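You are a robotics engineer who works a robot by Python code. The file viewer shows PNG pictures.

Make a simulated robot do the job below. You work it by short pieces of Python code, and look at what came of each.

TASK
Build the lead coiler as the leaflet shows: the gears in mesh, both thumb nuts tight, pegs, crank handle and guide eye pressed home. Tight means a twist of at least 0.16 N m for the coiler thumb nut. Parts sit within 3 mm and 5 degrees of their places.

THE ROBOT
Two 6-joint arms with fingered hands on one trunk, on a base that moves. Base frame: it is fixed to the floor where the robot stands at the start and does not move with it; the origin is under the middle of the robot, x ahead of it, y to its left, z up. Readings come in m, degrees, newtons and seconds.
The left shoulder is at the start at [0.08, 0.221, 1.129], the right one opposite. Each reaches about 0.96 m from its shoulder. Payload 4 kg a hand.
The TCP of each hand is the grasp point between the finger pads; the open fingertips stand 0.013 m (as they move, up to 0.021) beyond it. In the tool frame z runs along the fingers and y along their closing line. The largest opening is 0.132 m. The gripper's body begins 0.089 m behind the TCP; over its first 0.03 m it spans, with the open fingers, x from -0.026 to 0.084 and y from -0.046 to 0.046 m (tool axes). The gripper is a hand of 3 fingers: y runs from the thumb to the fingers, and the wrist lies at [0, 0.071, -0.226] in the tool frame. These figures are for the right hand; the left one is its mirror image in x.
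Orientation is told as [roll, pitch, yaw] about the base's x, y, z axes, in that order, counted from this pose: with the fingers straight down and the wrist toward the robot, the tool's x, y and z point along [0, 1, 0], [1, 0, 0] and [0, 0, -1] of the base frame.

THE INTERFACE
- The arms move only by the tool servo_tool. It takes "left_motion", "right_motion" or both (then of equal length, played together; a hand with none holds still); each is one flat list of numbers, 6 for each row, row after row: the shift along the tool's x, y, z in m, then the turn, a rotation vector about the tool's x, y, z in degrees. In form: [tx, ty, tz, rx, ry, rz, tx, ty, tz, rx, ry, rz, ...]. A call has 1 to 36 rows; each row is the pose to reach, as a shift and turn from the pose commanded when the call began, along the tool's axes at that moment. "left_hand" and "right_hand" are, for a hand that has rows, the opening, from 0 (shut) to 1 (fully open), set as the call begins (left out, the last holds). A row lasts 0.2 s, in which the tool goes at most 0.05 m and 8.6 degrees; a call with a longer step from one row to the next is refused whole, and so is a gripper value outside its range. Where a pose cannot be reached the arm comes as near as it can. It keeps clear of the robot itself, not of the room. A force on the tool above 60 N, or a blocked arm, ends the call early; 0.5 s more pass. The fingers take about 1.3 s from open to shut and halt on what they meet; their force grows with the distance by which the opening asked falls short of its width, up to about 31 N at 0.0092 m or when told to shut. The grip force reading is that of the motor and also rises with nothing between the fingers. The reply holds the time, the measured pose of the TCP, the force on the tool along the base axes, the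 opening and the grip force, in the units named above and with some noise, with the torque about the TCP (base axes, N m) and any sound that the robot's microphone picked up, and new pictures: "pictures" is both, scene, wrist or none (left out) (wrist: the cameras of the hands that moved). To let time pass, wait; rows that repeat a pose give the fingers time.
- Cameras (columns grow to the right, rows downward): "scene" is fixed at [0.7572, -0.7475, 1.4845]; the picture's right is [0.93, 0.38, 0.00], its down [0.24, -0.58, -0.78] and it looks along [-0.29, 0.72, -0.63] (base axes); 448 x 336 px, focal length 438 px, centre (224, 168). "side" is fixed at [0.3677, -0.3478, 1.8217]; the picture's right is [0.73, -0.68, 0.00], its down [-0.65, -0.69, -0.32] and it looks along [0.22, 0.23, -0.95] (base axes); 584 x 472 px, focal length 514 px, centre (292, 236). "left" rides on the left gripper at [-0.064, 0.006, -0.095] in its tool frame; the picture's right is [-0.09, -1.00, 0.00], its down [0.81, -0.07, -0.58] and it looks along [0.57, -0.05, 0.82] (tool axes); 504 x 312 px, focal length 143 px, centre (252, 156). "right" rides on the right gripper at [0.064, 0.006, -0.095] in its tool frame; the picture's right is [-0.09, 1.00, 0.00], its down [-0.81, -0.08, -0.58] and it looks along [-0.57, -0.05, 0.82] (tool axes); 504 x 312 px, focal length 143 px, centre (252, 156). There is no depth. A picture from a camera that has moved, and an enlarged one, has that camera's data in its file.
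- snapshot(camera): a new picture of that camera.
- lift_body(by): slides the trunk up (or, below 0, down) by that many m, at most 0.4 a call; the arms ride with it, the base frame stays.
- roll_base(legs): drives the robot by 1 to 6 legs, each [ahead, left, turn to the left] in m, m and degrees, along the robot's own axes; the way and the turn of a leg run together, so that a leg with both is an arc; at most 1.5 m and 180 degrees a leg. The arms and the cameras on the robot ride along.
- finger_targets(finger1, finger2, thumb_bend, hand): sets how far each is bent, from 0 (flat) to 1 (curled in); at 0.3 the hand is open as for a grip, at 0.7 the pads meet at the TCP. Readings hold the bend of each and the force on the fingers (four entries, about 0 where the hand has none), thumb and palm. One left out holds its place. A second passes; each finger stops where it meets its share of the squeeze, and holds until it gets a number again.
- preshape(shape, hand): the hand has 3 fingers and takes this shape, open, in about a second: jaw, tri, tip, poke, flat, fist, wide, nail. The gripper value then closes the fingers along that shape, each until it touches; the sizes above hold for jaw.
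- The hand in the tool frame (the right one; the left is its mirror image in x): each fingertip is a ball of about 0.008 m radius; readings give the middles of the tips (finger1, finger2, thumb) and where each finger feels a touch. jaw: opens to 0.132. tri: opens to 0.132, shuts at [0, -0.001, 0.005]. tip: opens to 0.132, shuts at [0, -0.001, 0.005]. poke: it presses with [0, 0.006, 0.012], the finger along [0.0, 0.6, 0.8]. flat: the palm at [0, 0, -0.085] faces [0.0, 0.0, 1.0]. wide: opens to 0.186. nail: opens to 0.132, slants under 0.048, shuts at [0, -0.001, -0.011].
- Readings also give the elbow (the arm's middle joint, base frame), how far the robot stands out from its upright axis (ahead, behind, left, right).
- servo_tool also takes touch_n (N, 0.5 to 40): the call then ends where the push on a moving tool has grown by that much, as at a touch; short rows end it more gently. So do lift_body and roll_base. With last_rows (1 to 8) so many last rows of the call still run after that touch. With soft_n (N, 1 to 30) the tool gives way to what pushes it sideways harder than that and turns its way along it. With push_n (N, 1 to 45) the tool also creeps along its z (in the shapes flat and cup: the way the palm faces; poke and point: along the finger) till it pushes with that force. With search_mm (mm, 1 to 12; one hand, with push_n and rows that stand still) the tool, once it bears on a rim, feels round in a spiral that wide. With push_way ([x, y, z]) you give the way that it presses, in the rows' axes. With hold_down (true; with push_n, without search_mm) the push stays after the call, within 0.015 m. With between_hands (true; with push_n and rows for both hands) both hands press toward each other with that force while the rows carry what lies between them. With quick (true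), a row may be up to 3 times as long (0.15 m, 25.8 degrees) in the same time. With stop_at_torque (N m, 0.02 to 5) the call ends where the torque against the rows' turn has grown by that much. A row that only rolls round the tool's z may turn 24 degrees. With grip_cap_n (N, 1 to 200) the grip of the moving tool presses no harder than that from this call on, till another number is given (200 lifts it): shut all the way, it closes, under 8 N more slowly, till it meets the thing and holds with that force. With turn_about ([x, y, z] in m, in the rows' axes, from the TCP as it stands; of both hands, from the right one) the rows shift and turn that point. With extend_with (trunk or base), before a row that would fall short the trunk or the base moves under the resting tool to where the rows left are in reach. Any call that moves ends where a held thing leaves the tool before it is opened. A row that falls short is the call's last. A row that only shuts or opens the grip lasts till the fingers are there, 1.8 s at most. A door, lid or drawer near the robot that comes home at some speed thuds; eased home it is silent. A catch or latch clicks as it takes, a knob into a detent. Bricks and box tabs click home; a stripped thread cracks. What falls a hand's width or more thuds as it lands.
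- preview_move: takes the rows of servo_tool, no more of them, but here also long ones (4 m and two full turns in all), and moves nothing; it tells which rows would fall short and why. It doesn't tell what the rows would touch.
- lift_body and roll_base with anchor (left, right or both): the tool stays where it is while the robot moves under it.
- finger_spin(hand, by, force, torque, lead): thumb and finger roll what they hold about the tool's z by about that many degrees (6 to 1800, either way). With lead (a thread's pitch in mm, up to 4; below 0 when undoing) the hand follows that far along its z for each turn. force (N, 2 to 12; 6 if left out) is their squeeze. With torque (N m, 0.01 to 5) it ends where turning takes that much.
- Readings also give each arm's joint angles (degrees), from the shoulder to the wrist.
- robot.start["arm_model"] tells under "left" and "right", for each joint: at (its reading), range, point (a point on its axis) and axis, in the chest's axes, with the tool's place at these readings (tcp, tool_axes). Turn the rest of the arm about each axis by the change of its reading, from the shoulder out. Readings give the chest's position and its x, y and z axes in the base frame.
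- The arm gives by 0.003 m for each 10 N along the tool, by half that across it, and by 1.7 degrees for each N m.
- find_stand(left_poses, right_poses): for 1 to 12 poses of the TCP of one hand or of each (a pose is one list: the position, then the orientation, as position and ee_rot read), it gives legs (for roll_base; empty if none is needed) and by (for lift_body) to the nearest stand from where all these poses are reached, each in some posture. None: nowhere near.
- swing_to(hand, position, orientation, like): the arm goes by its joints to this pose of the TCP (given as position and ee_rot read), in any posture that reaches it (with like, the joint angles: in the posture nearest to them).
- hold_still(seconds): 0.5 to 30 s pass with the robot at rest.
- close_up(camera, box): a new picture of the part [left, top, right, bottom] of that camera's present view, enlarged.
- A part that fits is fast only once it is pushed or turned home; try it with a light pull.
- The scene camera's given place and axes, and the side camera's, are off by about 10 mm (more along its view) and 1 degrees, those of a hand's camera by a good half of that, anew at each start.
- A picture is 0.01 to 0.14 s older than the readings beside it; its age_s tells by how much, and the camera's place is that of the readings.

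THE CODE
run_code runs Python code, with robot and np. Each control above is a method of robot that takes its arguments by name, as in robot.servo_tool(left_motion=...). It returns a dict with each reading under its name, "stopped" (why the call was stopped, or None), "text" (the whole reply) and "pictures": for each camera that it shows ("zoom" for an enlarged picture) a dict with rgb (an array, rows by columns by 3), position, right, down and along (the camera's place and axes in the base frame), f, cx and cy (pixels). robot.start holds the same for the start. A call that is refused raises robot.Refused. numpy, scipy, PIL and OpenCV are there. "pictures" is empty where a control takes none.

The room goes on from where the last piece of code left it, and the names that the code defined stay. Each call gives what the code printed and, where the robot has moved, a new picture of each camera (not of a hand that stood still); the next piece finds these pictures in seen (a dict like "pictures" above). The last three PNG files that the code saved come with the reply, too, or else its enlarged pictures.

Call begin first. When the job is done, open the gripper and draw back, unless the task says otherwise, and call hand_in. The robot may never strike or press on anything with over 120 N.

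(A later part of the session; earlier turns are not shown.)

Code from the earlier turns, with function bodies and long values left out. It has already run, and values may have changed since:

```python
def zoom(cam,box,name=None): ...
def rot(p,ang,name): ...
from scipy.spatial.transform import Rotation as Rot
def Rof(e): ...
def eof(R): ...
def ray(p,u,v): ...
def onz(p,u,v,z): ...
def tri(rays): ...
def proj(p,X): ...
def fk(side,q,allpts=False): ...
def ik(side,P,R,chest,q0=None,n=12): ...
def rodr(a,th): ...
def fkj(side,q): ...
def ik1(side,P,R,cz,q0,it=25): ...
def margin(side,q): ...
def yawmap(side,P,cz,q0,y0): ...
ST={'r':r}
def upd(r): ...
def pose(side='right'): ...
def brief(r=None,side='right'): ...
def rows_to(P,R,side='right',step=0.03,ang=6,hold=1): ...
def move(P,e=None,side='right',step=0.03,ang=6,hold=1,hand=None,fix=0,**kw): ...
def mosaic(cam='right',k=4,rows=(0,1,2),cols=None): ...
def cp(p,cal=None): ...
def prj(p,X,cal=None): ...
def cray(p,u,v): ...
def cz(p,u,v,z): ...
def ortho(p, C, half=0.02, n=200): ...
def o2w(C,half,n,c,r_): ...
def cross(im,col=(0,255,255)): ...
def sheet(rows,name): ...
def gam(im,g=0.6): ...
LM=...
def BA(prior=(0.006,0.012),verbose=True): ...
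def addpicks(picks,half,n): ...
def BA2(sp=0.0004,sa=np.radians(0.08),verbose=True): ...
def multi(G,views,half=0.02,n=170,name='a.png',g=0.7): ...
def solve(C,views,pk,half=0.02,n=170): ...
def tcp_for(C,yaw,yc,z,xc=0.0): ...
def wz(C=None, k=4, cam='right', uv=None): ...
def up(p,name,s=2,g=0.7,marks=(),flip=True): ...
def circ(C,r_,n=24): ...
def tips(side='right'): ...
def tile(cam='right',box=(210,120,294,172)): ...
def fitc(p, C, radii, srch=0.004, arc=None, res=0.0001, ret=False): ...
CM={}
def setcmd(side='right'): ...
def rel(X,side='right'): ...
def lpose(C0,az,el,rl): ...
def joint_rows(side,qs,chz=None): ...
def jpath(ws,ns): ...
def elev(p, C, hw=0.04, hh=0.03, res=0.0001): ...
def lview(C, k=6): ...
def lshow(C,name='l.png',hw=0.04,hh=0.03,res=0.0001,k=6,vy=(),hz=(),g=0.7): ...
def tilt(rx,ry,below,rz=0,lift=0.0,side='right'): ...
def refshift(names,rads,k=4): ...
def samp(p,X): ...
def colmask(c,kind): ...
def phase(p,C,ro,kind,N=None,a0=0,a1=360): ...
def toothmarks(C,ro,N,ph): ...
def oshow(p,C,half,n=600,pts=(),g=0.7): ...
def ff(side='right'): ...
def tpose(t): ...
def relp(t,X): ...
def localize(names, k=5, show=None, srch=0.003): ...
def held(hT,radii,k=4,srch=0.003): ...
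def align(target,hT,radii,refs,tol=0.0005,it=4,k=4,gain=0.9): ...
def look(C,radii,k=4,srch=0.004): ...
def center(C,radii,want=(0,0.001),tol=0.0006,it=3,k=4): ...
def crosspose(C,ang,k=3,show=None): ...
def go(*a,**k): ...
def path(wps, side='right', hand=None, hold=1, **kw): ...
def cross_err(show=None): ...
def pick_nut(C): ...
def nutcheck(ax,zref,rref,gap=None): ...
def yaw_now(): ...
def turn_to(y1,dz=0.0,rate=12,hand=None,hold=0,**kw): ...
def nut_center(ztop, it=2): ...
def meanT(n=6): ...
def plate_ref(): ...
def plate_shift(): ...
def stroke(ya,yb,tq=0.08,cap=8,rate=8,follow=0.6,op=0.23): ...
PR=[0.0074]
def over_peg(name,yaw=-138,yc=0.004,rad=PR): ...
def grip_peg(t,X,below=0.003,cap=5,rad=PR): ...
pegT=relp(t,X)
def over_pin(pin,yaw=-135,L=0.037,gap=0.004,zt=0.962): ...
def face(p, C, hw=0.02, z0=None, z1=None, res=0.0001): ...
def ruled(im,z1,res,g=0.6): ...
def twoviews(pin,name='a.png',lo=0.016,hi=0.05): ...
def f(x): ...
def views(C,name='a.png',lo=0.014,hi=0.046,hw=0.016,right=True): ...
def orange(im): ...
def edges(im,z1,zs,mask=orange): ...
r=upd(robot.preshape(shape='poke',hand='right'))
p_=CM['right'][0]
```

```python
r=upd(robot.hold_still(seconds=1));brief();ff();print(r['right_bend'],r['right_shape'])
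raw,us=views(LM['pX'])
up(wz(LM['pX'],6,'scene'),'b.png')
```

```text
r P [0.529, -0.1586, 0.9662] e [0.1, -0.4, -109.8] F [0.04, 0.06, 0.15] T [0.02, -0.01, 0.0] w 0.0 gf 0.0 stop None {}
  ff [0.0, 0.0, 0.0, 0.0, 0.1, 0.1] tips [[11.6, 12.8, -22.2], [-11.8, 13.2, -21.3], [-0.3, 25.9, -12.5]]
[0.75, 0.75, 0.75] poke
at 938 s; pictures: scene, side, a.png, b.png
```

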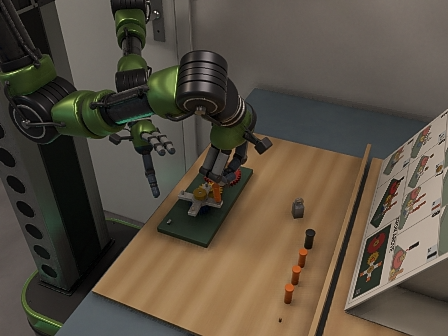

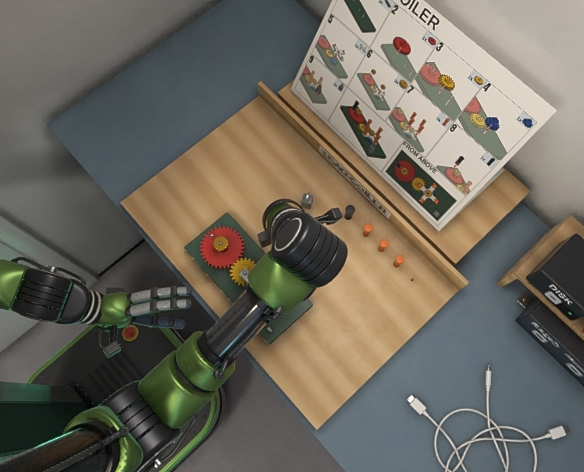

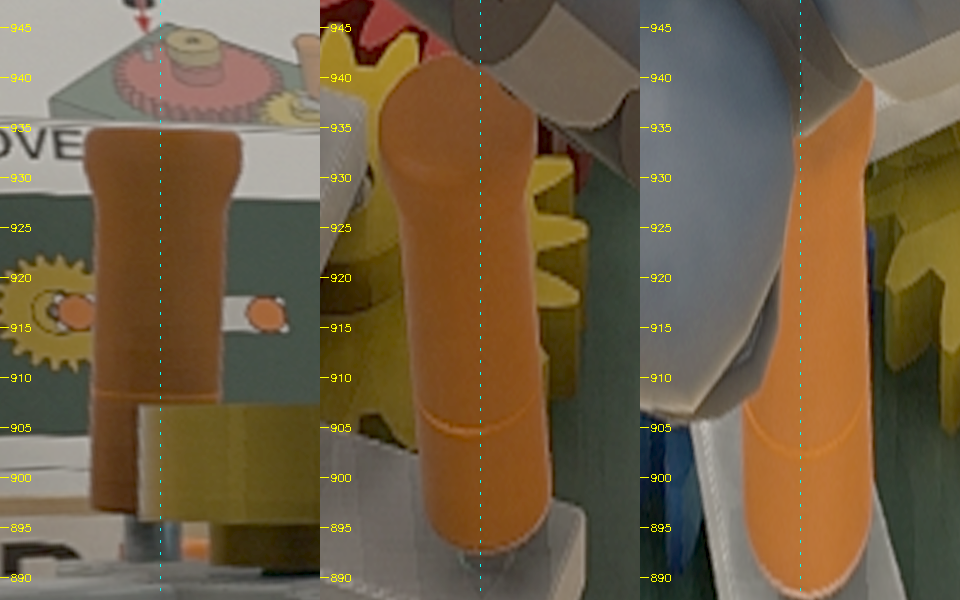

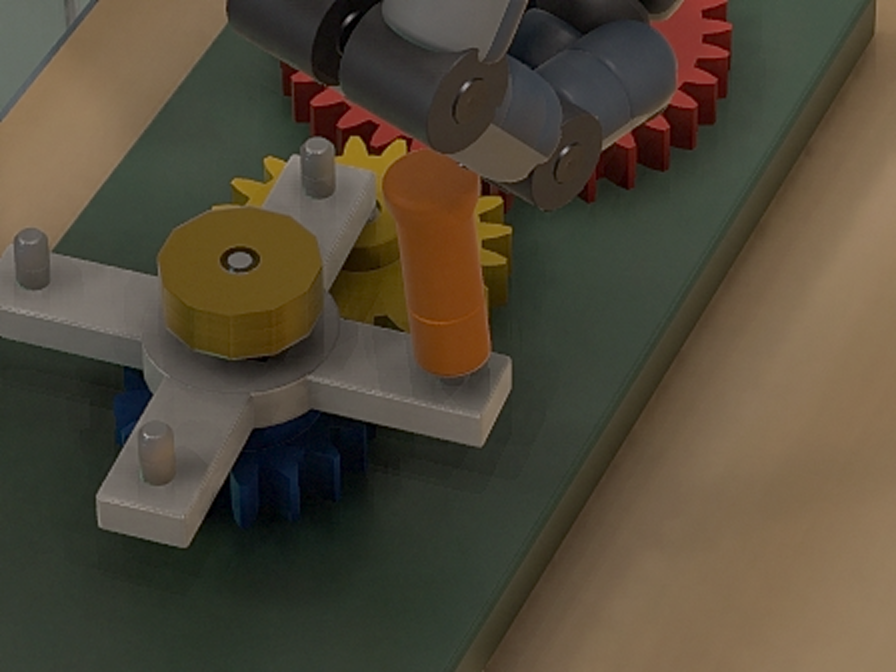

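```python
go([0.55,-0.16,0.975],grip_cap_n=200,hold=2);ff()
upd(robot.preshape(shape='tip',hand='right'))
r=upd(robot.preshape(shape='poke',hand='right'));brief();ff();print(r['right_bend'])
r=upd(robot.hold_still(seconds=2));ff();print(r['right_bend'])
go([0.55,-0.19,0.925],[0,0,-110],step=0.01,hold=2,touch_n=3);ff()
p_=CM['right'][0]
_=lshow(p_+[0,0,0.02],'a.png',hw=0.08,hh=0.06,res=0.0002,k=3,vy=[p_[1]],hz=[p_[2]],g=0.55)
```

```text
ff [0.0, 0.0, 0.0, 0.0, 0.0, 0.1] tips [[11.6, 12.8, -22.2], [-11.8, 13.2, -21.3], [-0.3, 25.9, -12.5]]
r P [0.5495, -0.1584, 0.9735] e [0.1, -0.4, -109.8] F [0.5, 0.6, 0.6] T [0.01, 0.03, 0.01] w 0.0003 gf 0.0 stop None {}
  ff [0.0, 0.0, 0.0, 0.1, 0.0, 0.1] tips [[12.2, 13.1, -21.1], [-11.7, 14.7, -20.4], [-0.3, 25.7, -12.5]]
[0.75, 0.74, 0.74]
  ff [0.1, 0.0, 0.0, 0.1, 0.0, 0.1] tips [[12.2, 13.4, -22.7], [-12.0, 14.0, -22.5], [0.4, 26.1, -14.5]]
[0.75, 0.75, 0.76]
  ff [0.1, 0.1, 0.1, 0.0, 0.0, 0.1] tips [[12.2, 13.4, -22.7], [-12.0, 14.0, -22.5], [0.4, 26.1, -14.5]]
at 947 s; pictures: scene, right, side, a.png
```

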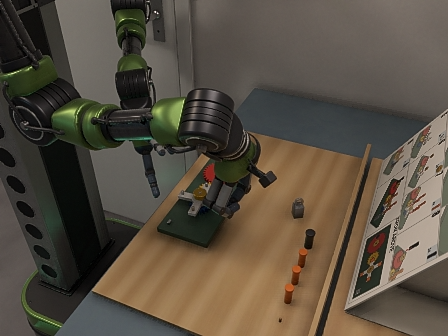

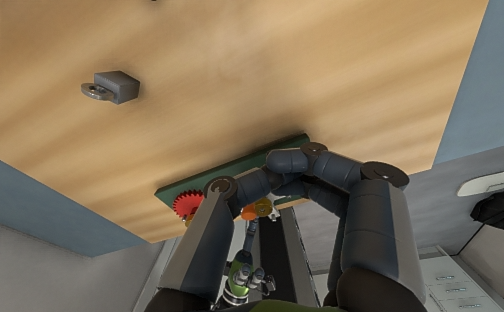

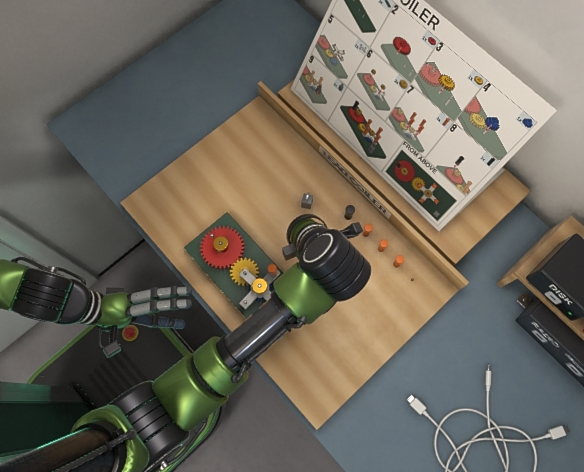

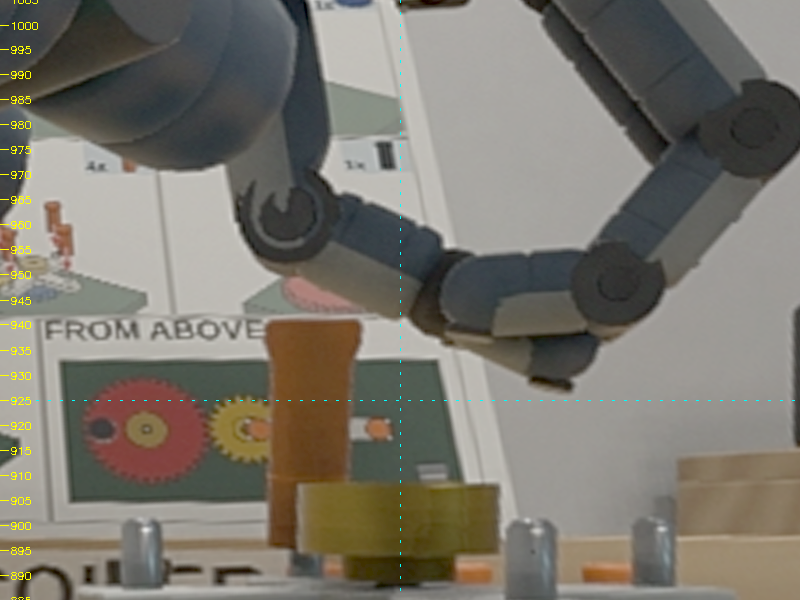

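```python
go(d=[0,0,0.05],step=0.01)
upd(robot.preshape(shape='tip',hand='right'))
go(hand=0.73,hold=4);ff()
TH=np.array([0,-0.057,0.015]);PYAW=-112
def thumb_to(C,gap,yaw=None,**k):
    yaw=PYAW if yaw is None else yaw
    return go(np.array(C)+[0,0,gap]-Rof([0,0,yaw])@TH,[0,0,yaw],**k)
top=np.array([0.4928,-0.1555,0.9347])
thumb_to(top,0.025,step=0.02,hold=1)
thumb_to(top,0.005,step=0.005,hold=3);brief();print(tips()[2])
raw,us=views(LM['pX'],hi=0.056);print(us)
```

```text
ff [0.0, 0.0, 0.0, 0.0, 0.0, 0.0] tips [[12.6, 56.4, 4.3], [-11.9, 55.1, 4.8], [0.0, -57.6, 3.7]]
r P [0.4701, -0.2096, 0.9548] e [0.2, -0.3, -111.7] F [0.09, 0.25, 0.07] T [-0.01, 0.0, 0.0] w 0.0955 gf 0.1 stop None {}
[ 0.4914 -0.1561  0.9508]
[array([-0.28, -0.96]), array([0.9156, 0.4021]), array([0.9034, 0.4289])]
at 954 s; pictures: scene, right, side, a.png
```

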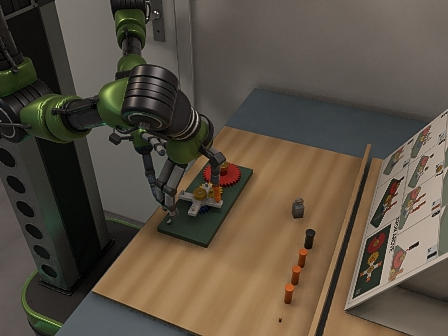

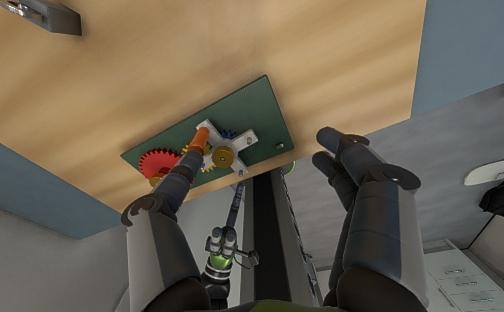

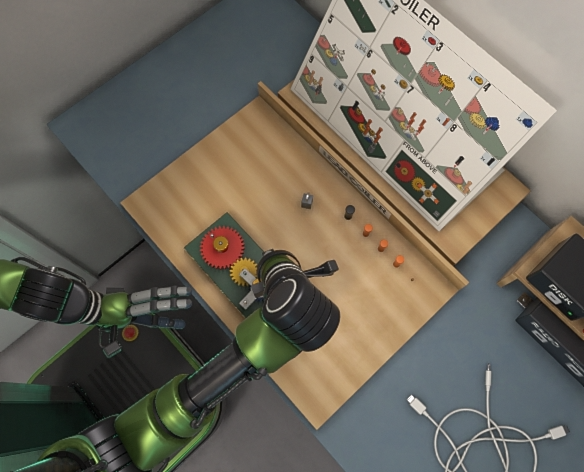

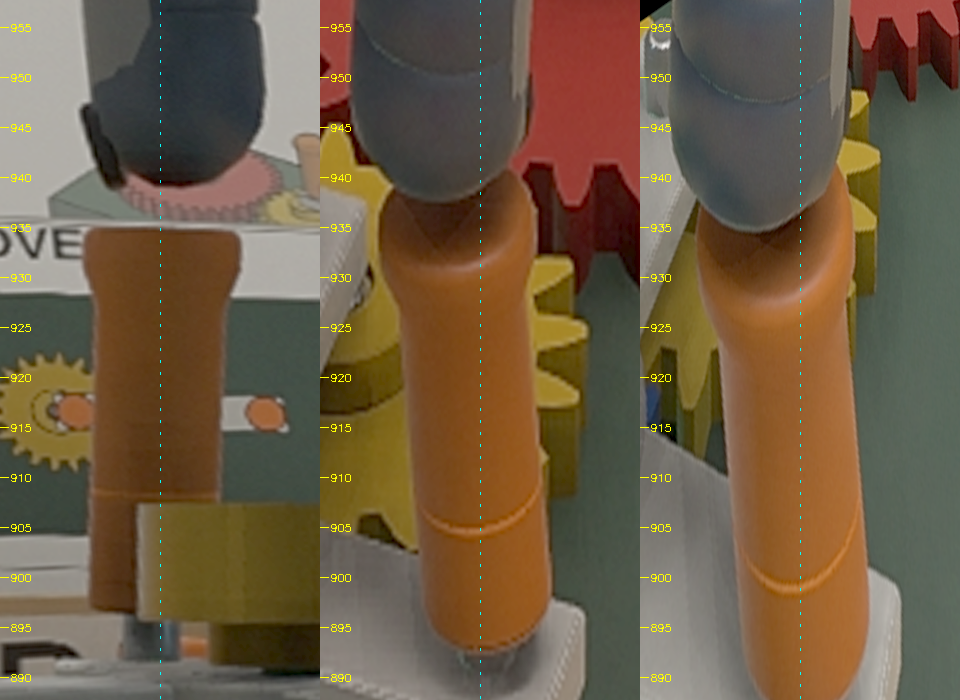

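```python
def sounds(r): return [l for l in r['text'].split('\n') if not l.startswith(('left','right','clock','trunk','robot x','stands','chest','at '))]
def pegtop(C,dz=0.034):
    # height of the orange top in the left view
    L=lview(C+[0,0,0.02],6);z1=C[2]+0.045;im,u=face(L,C,0.008,C[2]+0.015,z1,0.0001)
    m=orange(im).mean(1)>0.6;i=np.where(m)[0]
    return round((z1-i[0]*0.0001)*1000,1) if len(i) else None
go(d=[0.0013,0.0003,0])
r=go(d=[0,0,-0.008],step=0.0005,touch_n=2);brief()
go(d=[0.0027,0,-0.0005],step=0.001,hold=2);brief()
for i in range(12):
    r=go(d=[0,0,-0.0015],step=0.0005,hold=3);F=r['right_mean force'];print('F',F,'T',r['right_wrist_torque'],'thumb',r['right_fingertips'][2],'top',pegtop(LM['pX']),sounds(r))
    if F[2]>20 or sounds(r): break
raw,us=views(LM['pX'],hi=0.056)
```

```text
STOP: stopped in row 14 (right hand): the force on the tool changed by as much as was asked; the commanded pose now lies on the row's line, as far along as the tool got
r P [0.4738, -0.2077, 0.9492] e [0.2, 0.0, -111.8] F [0.1, 0.8, 1.4] T [0.08, -0.07, -0.01] w 0.097 gf 0.1 stop stopped in row 14 (right hand): the force on the tool changed by as much as was asked; the commanded pose now lies on the row's line, as far along as the tool got {}
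r P [0.4763, -0.2081, 0.948] e [0.2, -0.1, -111.8] F [0.11, 0.48, 1.0] T [0.05, -0.02, -0.03] w 0.0935 gf 0.1 stop None {}
F [-0.13, 0.25, 2.79] T [0.19, -0.05, 0.02] thumb [-0.0002, -0.0581, 0.0036] top 933.5 []
F [0.36, 0.66, 5.36] T [0.31, -0.15, 0.01] thumb [-0.0002, -0.0581, 0.0036] top 933.3 []
F [0.38, 1.37, 6.98] T [0.44, -0.19, 0.01] thumb [-0.0002, -0.0581, 0.0036] top 933.0 []
OFF by [-0.2  1.2  3.6]
F [0.43, 1.79, 8.37] T [0.55, -0.25, 0.01] thumb [-0.0002, -0.0581, 0.0036] top 932.3 []
OFF by [-0.3 -0.1  3.6]
F [0.7, 1.83, 9.95] T [0.59, -0.26, -0.01] thumb [-0.0002, -0.0581, 0.0036] top 931.8 []
OFF by [-0.2  1.1  3.6]
['heard: snap']
F [1.18, 1.36, 9.22] T [0.5, -0.22, 0.02] thumb [-0.0003, -0.0556, 0.0046] top 928.7 ['heard: snap']
at 968 s; pictures: scene, right, side, a.png
```

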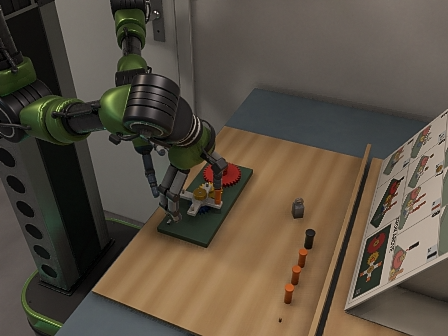

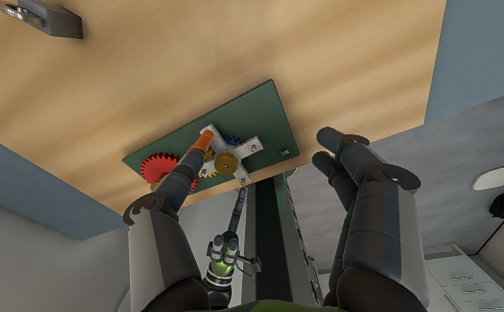

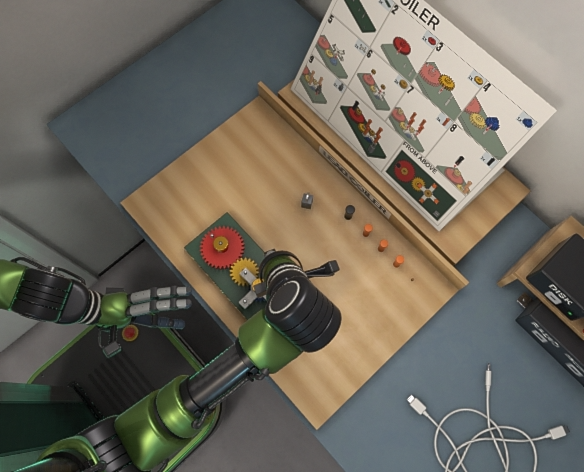

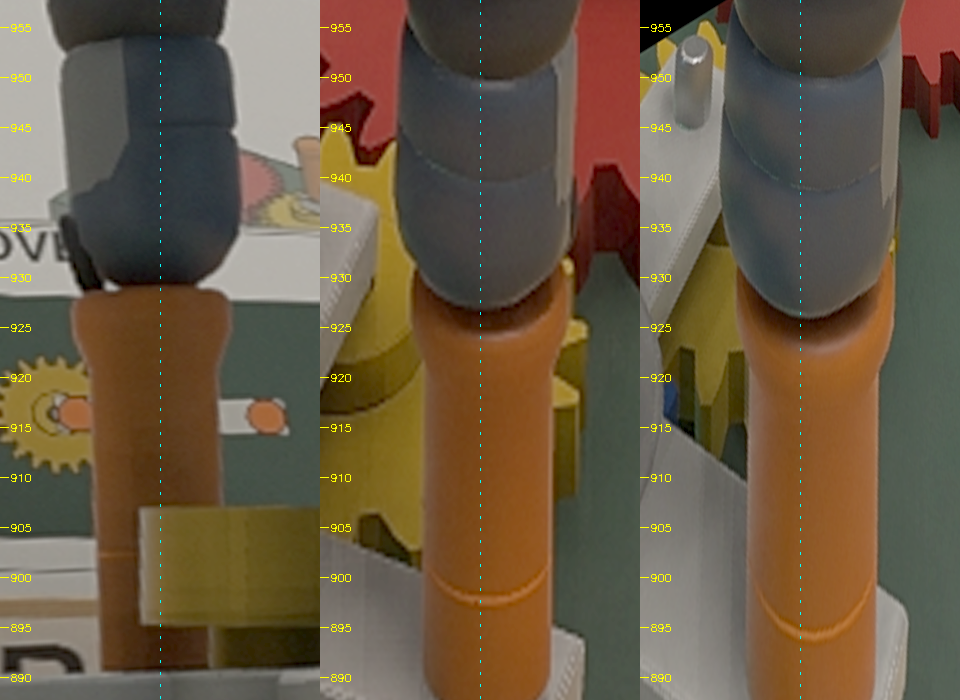

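```python
go(d=[0,0,0.012],step=0.003,hold=1);setcmd();CM['right']=(CM['right'][0],Rof([0,0,PYAW]))
print('top',pegtop(LM['pX']))
def remeasure(free):
    go([0.468,-0.165,0.965],[0,0,-133],hand=0.85,hold=4,step=0.02)
    sh=localize(['nutB','nutR'])
    for n in free:
        t=wz(LM[n],5);X,s=fitc(t,LM[n]+sh,[0.0019],srch=0.004,ret=True);print(n,((X-sh-LM[n])*1000).round(1),round(s,2));LM[n]=X-sh
        print('  angle',np.degrees(np.arctan2(*(LM[n]-LM['nutB'])[[1,0]])).round(1),'r',np.linalg.norm((LM[n]-LM['nutB'])[:2]).round(4))
    return sh
go(d=[0,0,0.015]);remeasure(['pY','pXm','pYm'])
def fetch(name,rad=PR,cap=5):
    global pegT
    p=CM['right'][0];go([p[0],p[1],max(p[2],0.965)])
    t,X=over_peg(name,rad=rad);t,X=grip_peg(t,X,cap=cap,rad=rad);up(t,'b.png',marks=[circ(X,rad[0])])
    pegT=relp(t,X)
    go(d=[0,0,0.016],step=0.003)
    go(d=[0,0,0.982-CM['right'][0][2]],step=0.012);brief();ff()
fetch('peg3')
over_pin('pY',L=0.038,zt=0.982,gap=0.003)
raw,us=views(LM['pY']);print(us)
```

```text
top 929.7
  nutB [-0.4  0.7  0. ] 0.76
  nutR [-0.3  0.7  0. ] 0.72
  frame shift [-0.28  0.58  0.16]
pY [0.5 0.  0. ] 0.62
  angle 91.8 r 0.0375
pXm [-0.4  0.6  0. ] 0.64
  angle -178.1 r 0.0387
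pYm [-0.3 -0.2  0. ] 0.63
  angle -88.9 r 0.0387
OFF by [-1.9932  1.8688 -1.5   ]
seen [ 0.6855 -0.2959  0.8881] in tool [ 1.09  3.65 21.55] 0.51
seen [ 0.685  -0.2979  0.8881] in tool [ 0.62  4.31 21.06] 0.5
seen [ 0.6857 -0.2967  0.8881] in tool [-0.17  3.91 21.4 ] 0.49
seen [ 0.6853 -0.2978  0.8881] in tool [-0.25  4.04 -1.79] 0.48
r P [0.6899, -0.2944, 0.8856] e [0.2, -0.4, -137.6] F [-0.04, -0.05, 0.03] T [-0.03, -0.01, -0.01] w 0.0042 gf 3.6 stop None {}
  ff [1.3, 1.8, 0.1, 0.0, 2.6, 0.0] tips [[11.8, 8.8, 4.9], [-12.7, 13.1, 5.2], [-0.3, -9.2, 4.1]]
seen [ 0.6834 -0.298   0.8881] in tool [-1.51  5.57 -1.6 ] 0.65
r P [0.6906, -0.294, 0.8907] e [0.2, -0.4, -137.6] F [-0.09, -0.02, 0.11] T [0.03, -0.03, 0.0] w 0.0046 gf 3.0 stop None {}
  ff [1.0, 2.5, 0.1, 0.0, 2.7, 0.1] tips [[11.8, 8.8, 4.9], [-11.3, 11.9, 4.0], [-0.3, -9.2, 4.1]]
held [ 0.6841 -0.2973  0.8919] in tool [-1.58  5.51 -1.6 ] 0.61
r P [0.6908, -0.2943, 0.9828] e [0.1, -0.2, -137.6] F [-0.3, 0.4, -0.6] T [0.0, -0.01, -0.01] w 0.0046 gf 3.9 stop None {}
  ff [1.0, 2.4, 0.1, 0.1, 2.6, 0.0] tips [[11.8, 8.8, 4.9], [-12.5, 10.9, 3.2], [-0.3, -9.2, 4.1]]
OFF by [-3.241   0.6474  0.6   ]
r P [0.4608, -0.1159, 0.9405] e [0.0, -0.3, -134.4] F [-0.07, -0.15, -0.38] T [-0.01, -0.01, -0.01] w 0.0046 gf 3.3 stop None {}
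  ff [1.0, 2.4, 0.1, 0.1, 2.5, 0.0] tips [[11.8, 8.8, 4.9], [-12.5, 10.9, 3.2], [-0.3, -9.2, 4.1]]
[array([-0.181 , -0.9835]), array([0.9032, 0.4292]), array([0.6649, 0.7469])]
at 993 s; pictures: scene, right, side, b.png, a.png
```

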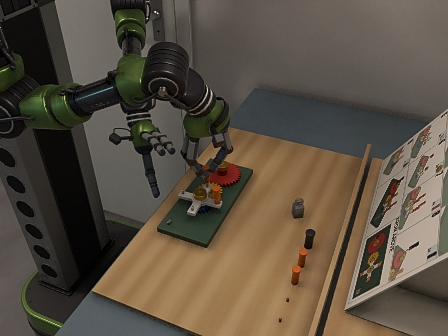

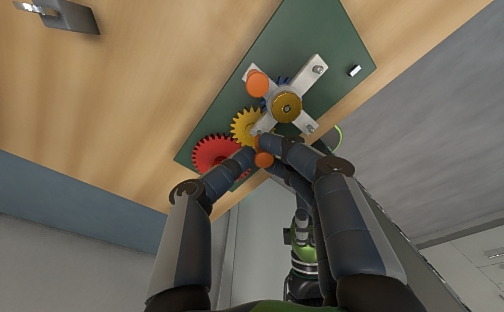

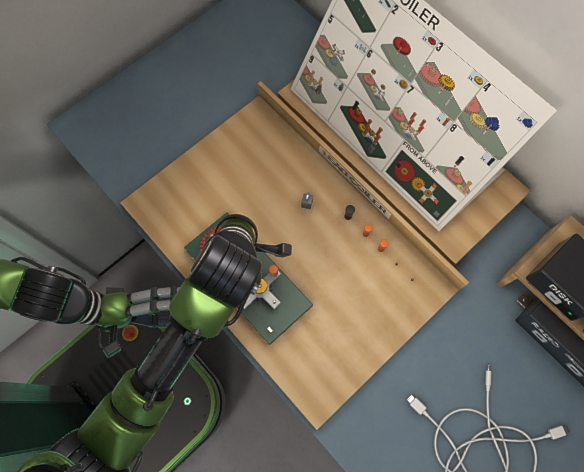

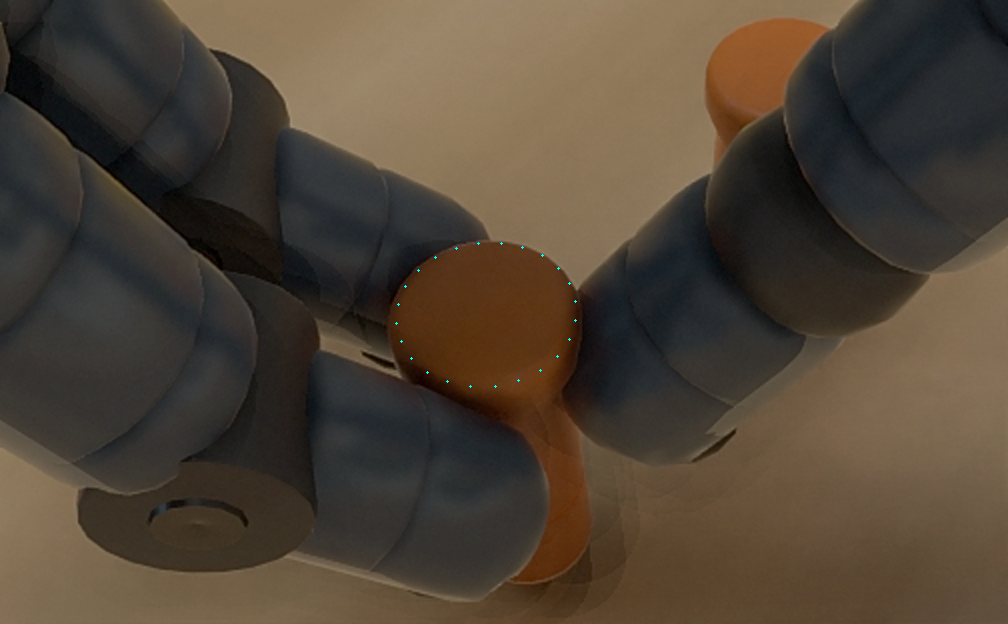

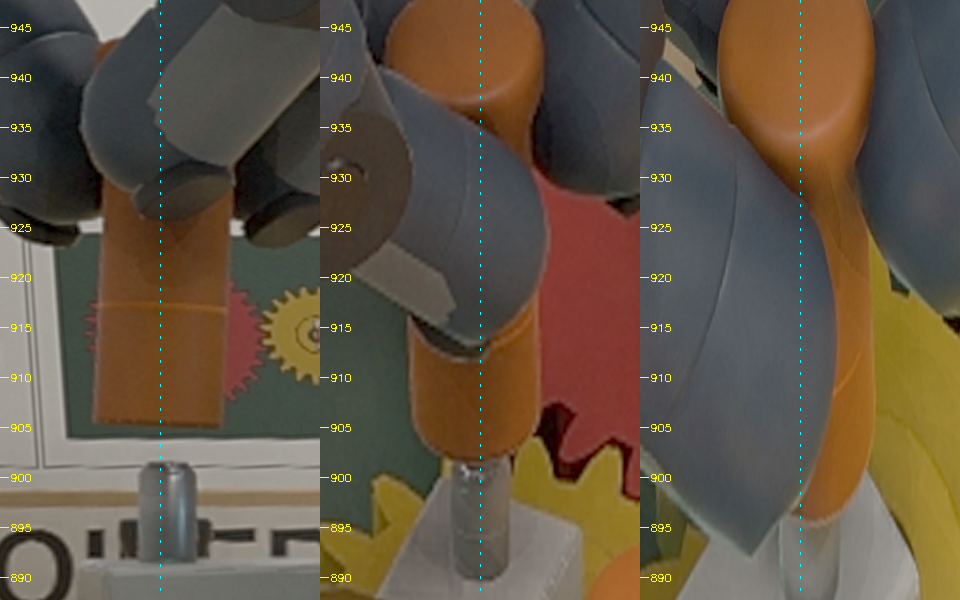

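```python
def fix(us,dL,dS,tL=0,tS=0,Lp=0.038,dz=0):
    A=np.array(us[:2]);d=np.linalg.solve(A,[dL,dS])/1000;tt=np.linalg.solve(A,[tL,tS])
    p0,r0=CM['right'];c=p0+r0@(pegT+[0,0,Lp])
    Q=Rot.from_rotvec([tt[1],-tt[0],0],degrees=True).as_matrix()
    print('offset',d*1000,'tilt',tt)
    go(c+Q@(p0-c)-[d[0],d[1],-dz],Q@r0,hold=3)
fix(us,-0.95,-0.55,2.7,-1.7,dz=-0.0015)
raw,us=views(LM['pY'])
```

```text
offset [-1.1704  1.1813] tilt [-0.6328 -2.6289]
at 994 s; pictures: scene, side, a.png
```

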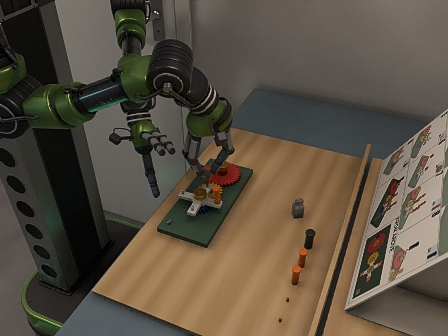

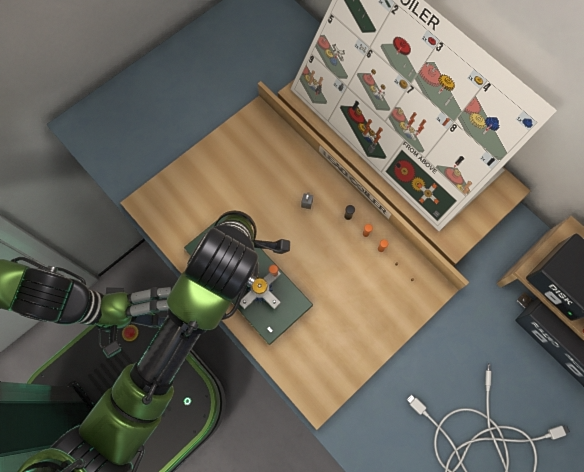

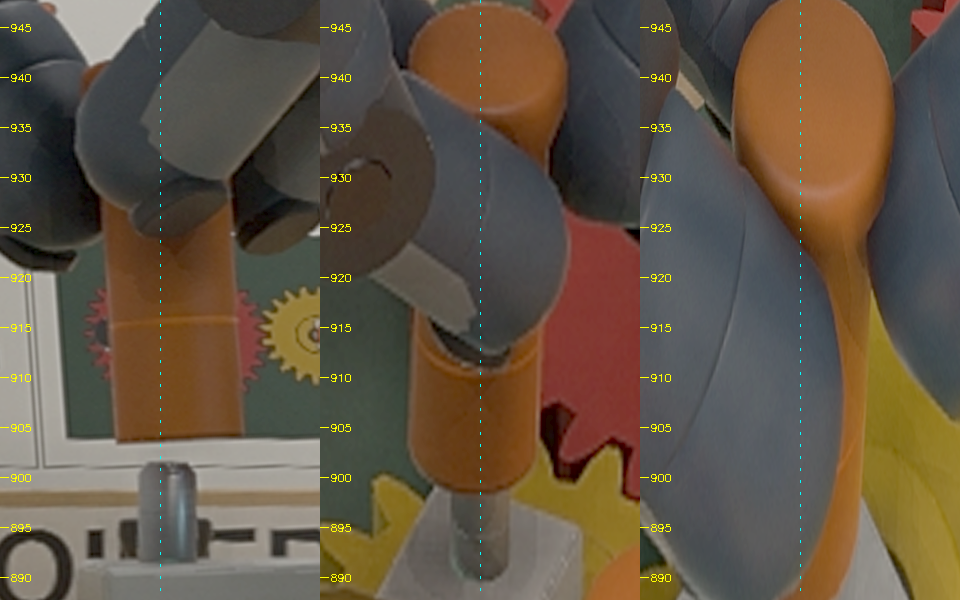

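```python
brief();ff()
fix(us,1.2,-0.85,-1.8,1.2);brief();ff()
raw,us=views(LM['pY'],'a.png')
upd(robot.hold_still(seconds=1.5));ff()
raw,us=views(LM['pY'],'b.png')
```

```text
r P [0.4621, -0.1157, 0.939] e [1.7, -2.5, -134.6] F [0.01, -0.31, 0.15] T [-0.04, 0.02, -0.01] w 0.0034 gf 3.8 stop None {}
  ff [1.2, 2.1, 0.0, 0.0, 2.3, 0.0] tips [[11.9, 7.9, 4.4], [-12.5, 10.9, 3.2], [-0.5, -10.0, 4.6]]
offset [-0.3958 -1.1473] tilt [0.5028 1.7377]
r P [0.4621, -0.1157, 0.9393] e [0.7, -1.0, -134.6] F [-0.19, -0.03, -0.16] T [0.0, -0.01, -0.01] w 0.0032 gf 2.9 stop None {}
  ff [1.2, 2.1, 0.1, 0.0, 2.2, 0.1] tips [[11.9, 7.9, 4.4], [-12.5, 10.9, 3.2], [-0.5, -10.0, 4.6]]
  ff [1.1, 2.2, 0.0, 0.0, 2.8, 0.0] tips [[11.9, 7.9, 4.4], [-12.5, 10.9, 3.2], [-0.3, -9.4, 2.8]]
at 996 s; pictures: scene, side, a.png, b.png
```

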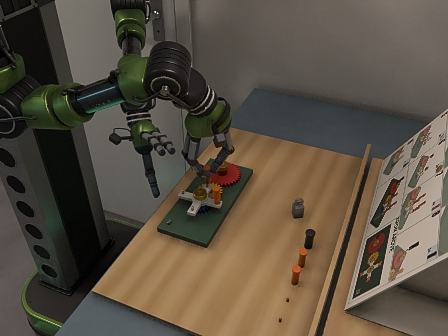

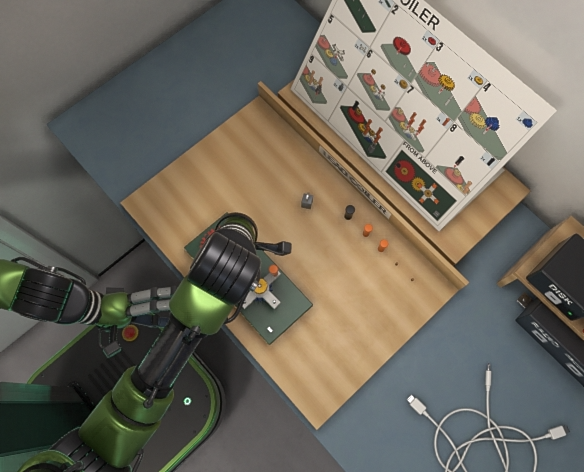

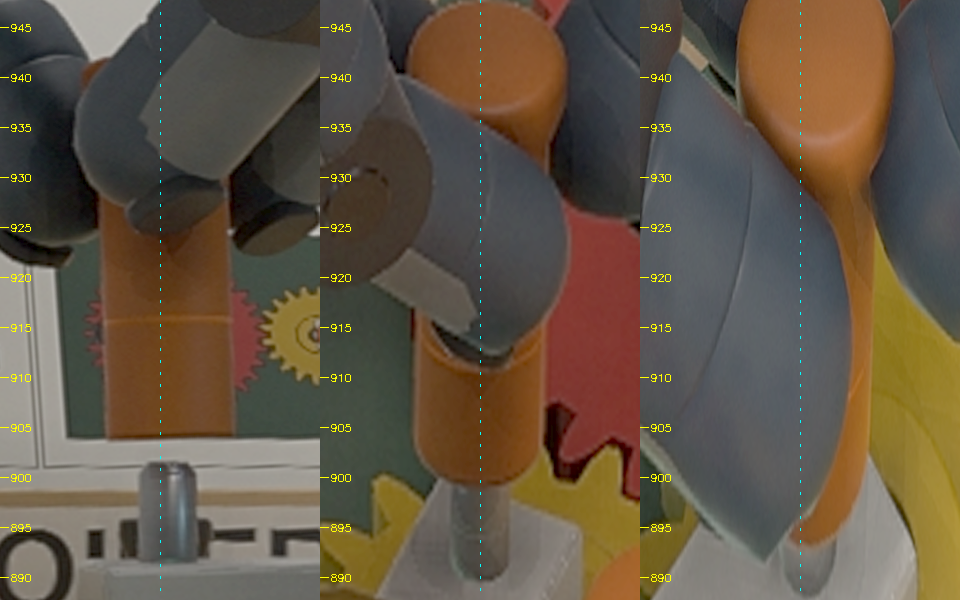

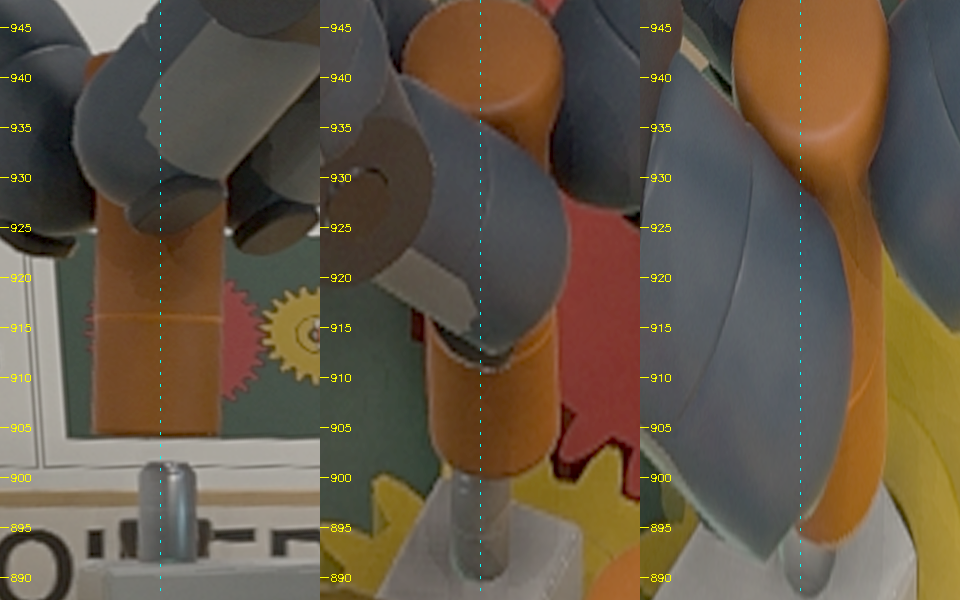

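```python
fix(us,-0.4,0.55)
z0=CM['right'][0][2]
r=go(d=[0,0,-0.011],step=0.0006,touch_n=2.5);brief();ff()
raw,us=views(LM['pY'],'a.png')
```

```text
offset [0.4555 0.3229] tilt [ 0. -0.]
STOP: stopped in row 16 (right hand): the force on the tool changed by as much as was asked; the commanded pose now lies on the row's line, as far along as the tool got
r P [0.462, -0.1162, 0.9332] e [0.7, -1.0, -134.6] F [-0.2, -0.1, 0.5] T [0.0, 0.0, -0.01] w 0.0029 gf 5.5 stop stopped in row 16 (right hand): the force on the tool changed by as much as was asked; the commanded pose now lies on the row's line, as far along as the tool got {}
  ff [1.4, 2.9, 0.1, 0.0, 3.6, 0.1] tips [[11.9, 7.9, 4.4], [-12.3, 10.8, 4.9], [-0.1, -8.9, 3.5]]
at 1000 s; pictures: scene, right, side, a.png
```

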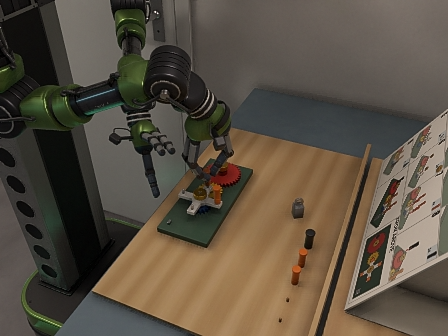

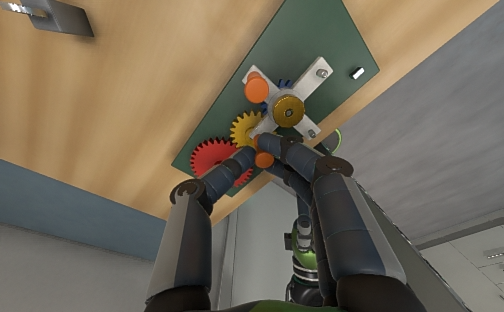

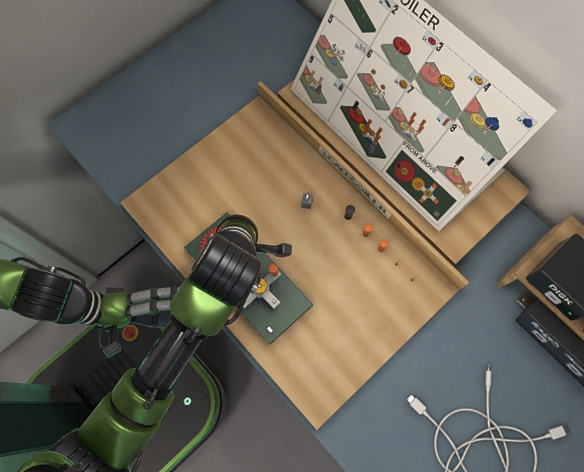

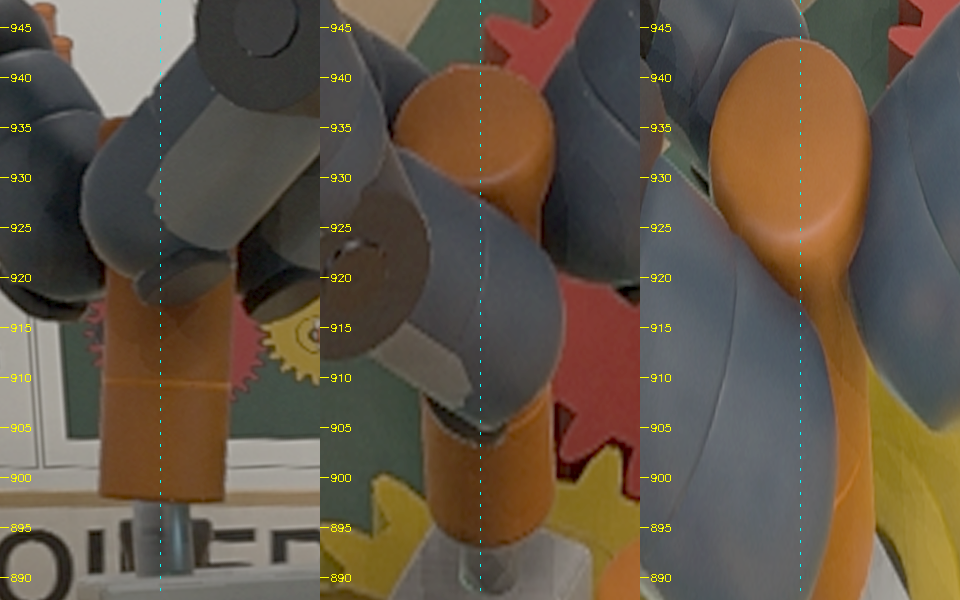

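```python
r=go(d=[0,0,-0.014],step=0.0015,touch_n=13,hold=1,grip_cap_n=6);brief();ff();print(sounds(r))
raw,us=views(LM['pY'],'a.png')
```

```text
OFF by [0.6 0.2 3.9]
r P [0.4626, -0.116, 0.9231] e [0.7, -0.8, -134.6] F [0.5, 2.7, 12.3] T [0.0, 0.05, 0.01] w 0.0052 gf 6.0 stop None {}
  ff [3.1, 5.7, 0.0, 0.0, 7.4, 0.1] tips [[11.5, 6.7, 2.7], [-12.1, 11.7, 3.9], [0.5, -7.1, 2.7]]
[]
at 1003 s; pictures: scene, right, side, a.png
```

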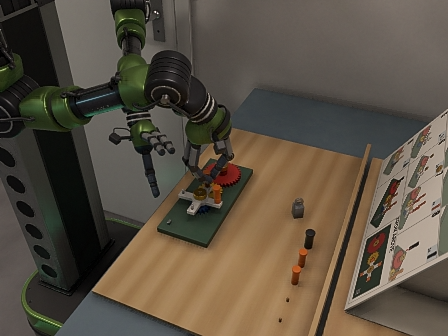

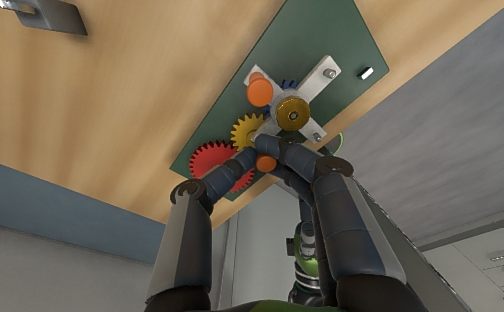

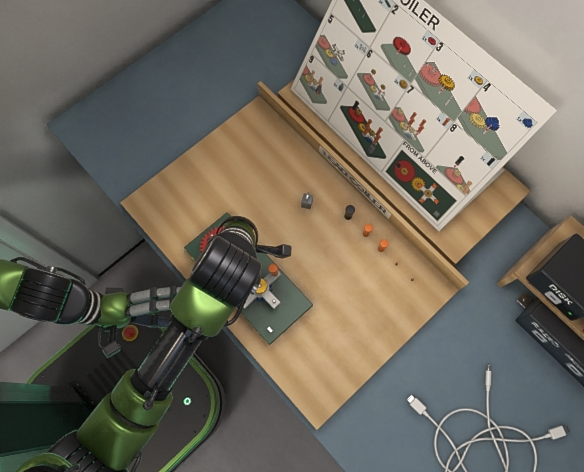

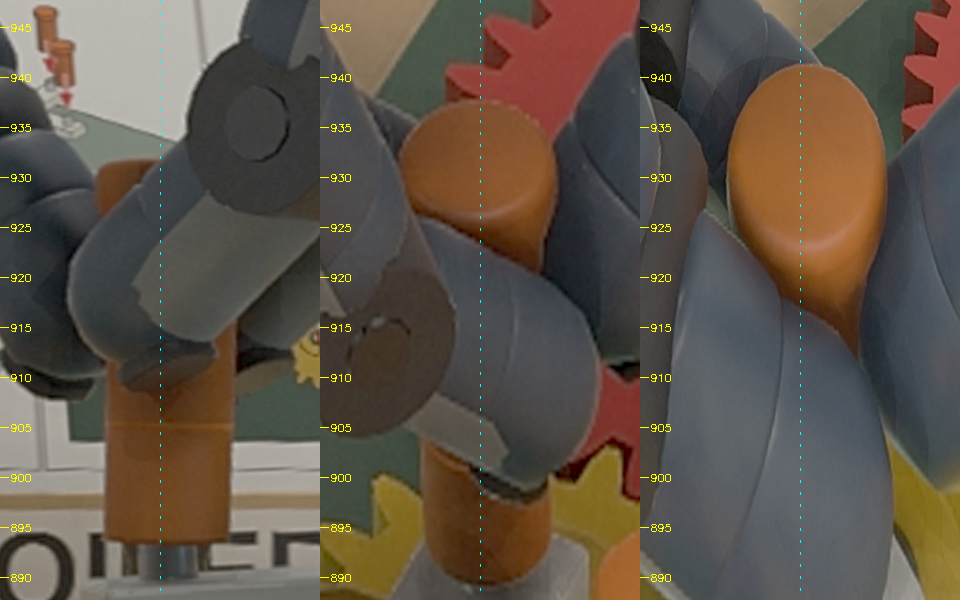

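```python
def release():
    F=ST['r']['right_force'][2]
    go(d=[0,0,max(0.0005,F*0.00042)],step=0.002,hold=1);brief()
    go(hand=0.2,hold=4);brief()
    go(d=[0,0,0.04],step=0.008);setcmd()
def find_top(C,rad=0.0074):
    # top centre of a standing peg, from above
    go(hand=0.73,hold=3)
    go(np.array([C[0]-0.005,C[1]+0.005,0.965]),[0,0,-125],hold=3,step=0.02)
    zt=pegtop(C)/1000
    sh=localize(['nutB','nutR'])
    t=wz([C[0],C[1],zt],5);X,s=fitc(t,np.array([C[0],C[1],zt])+sh,[rad],srch=0.005,ret=True);X=X-sh
    print('top',X,'from pin',((X-C)*1000).round(1),round(s,2));return X
release()
top=find_top(LM['pY'])
TH=np.array([-0.0006,-0.0565,0.015])
thumb_to(top,0.025,step=0.02,hold=1)
thumb_to(top,0.005,step=0.005,hold=3);brief()
raw,us=views(LM['pY'],hi=0.056)
```

```text
r P [0.4625, -0.1153, 0.9254] e [0.6, -0.9, -134.6] F [0.6, 2.4, 2.8] T [0.02, -0.04, -0.02] w 0.0051 gf 5.6 stop None {}
r P [0.4612, -0.1181, 0.9245] e [0.7, -1.0, -134.6] F [0.14, 0.4, 0.86] T [0.02, 0.01, 0.0] w 0.0268 gf 0.1 stop None {}
  nutB [ 0.4 -1.4  0. ] 0.76
  nutR [ 0.2 -0.9  0. ] 0.75
  frame shift [ 0.41 -1.27  0.41]
top [ 0.4562 -0.1218  0.9334] from pin [-0.9 -1.9 31.7] 0.7
r P [0.4347, -0.1749, 0.9546] e [0.0, -0.2, -112.1] F [-0.06, -0.05, -0.07] T [-0.02, 0.0, 0.02] w 0.0967 gf 0.1 stop None {}
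at 1013 s; pictures: scene, right, side, a.png
```

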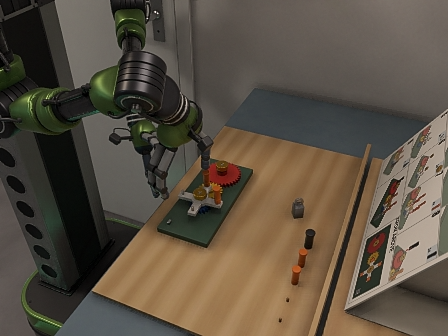

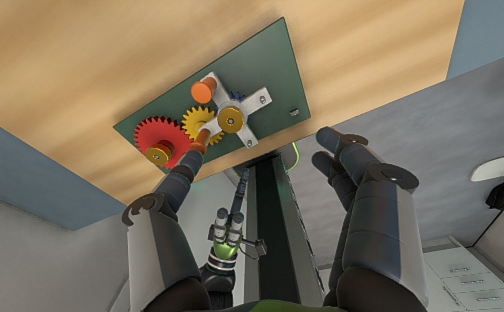

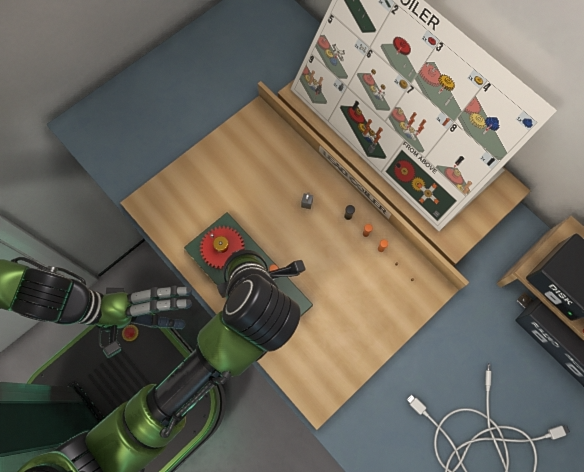

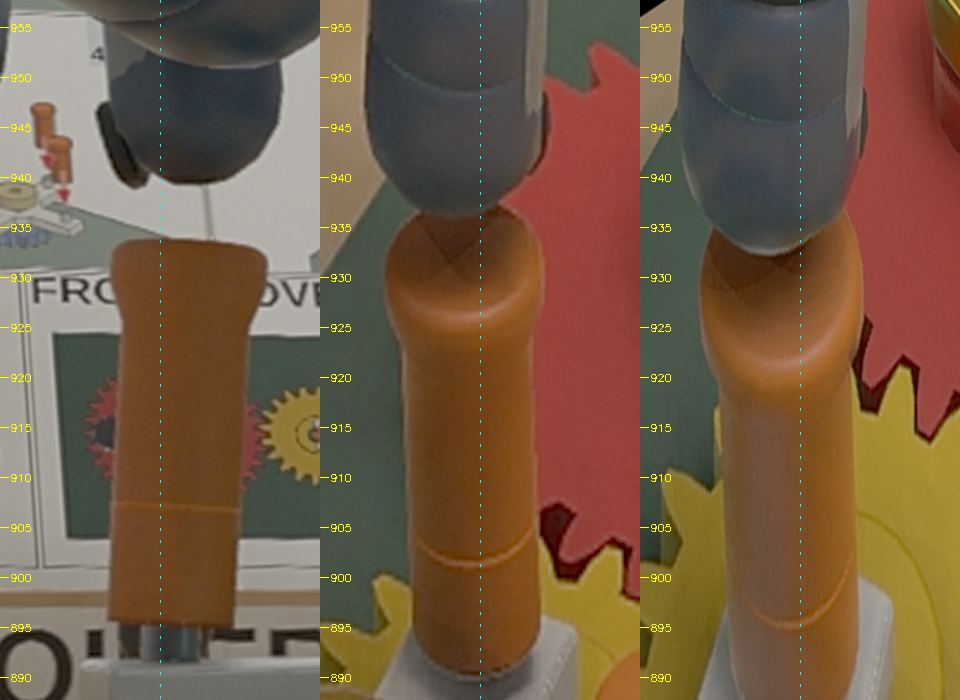

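```python
def press(pin,shift,fmax=26,pre=(0,0),topf=None):
    topf=topf or pegtop
    if np.any(pre): go(d=[pre[0],pre[1],0])
    r=go(d=[0,0,-0.01],step=0.0005,touch_n=2);brief()
    go(d=[shift[0],shift[1],-0.001],step=0.001,hold=1)
    snapped=False
    for i in range(22):
        r=go(d=[0,0,-0.0015],step=0.0005,hold=2);F=r['right_mean force'];print('F',F,'top',topf(LM[pin]),sounds(r))
        if sounds(r): snapped=True;break
        if F[2]>fmax: break
    return snapped
import builtins
ok=press('pY',(0.0008,0.003),pre=(0.0007,-0.0005))
raw,us=views(LM['pY'],hi=0.056)
```

```text
STOP: stopped in row 19 (right hand): the force on the tool changed by as much as was asked; the commanded pose now lies on the row's line, as far along as the tool got
r P [0.4351, -0.176, 0.9467] e [0.0, -0.1, -112.1] F [0.4, 0.9, -0.2] T [0.07, -0.08, -0.01] w 0.0948 gf 0.2 stop stopped in row 19 (right hand): the force on the tool changed by as much as was asked; the commanded pose now lies on the row's line, as far along as the tool got {}
F [-0.1, -0.37, 4.35] top 932.1 []
OFF by [0.7 2.  3.3]
F [0.11, 0.35, 4.85] top 931.9 []
OFF by [0.5 2.  4.7]
F [0.49, 0.25, 7.61] top 931.7 []
OFF by [1.2 1.5 3.9]
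F [0.16, 0.22, 10.55] top 931.5 []
OFF by [2.4 2.  6.3]
F [-0.08, 0.55, 12.08] top 931.0 []
OFF by [1.1 1.  5.6]
['heard: snap']
F [0.14, 1.01, 8.98] top 927.9 ['heard: snap']
at 1026 s; pictures: scene, right, side, a.png
```

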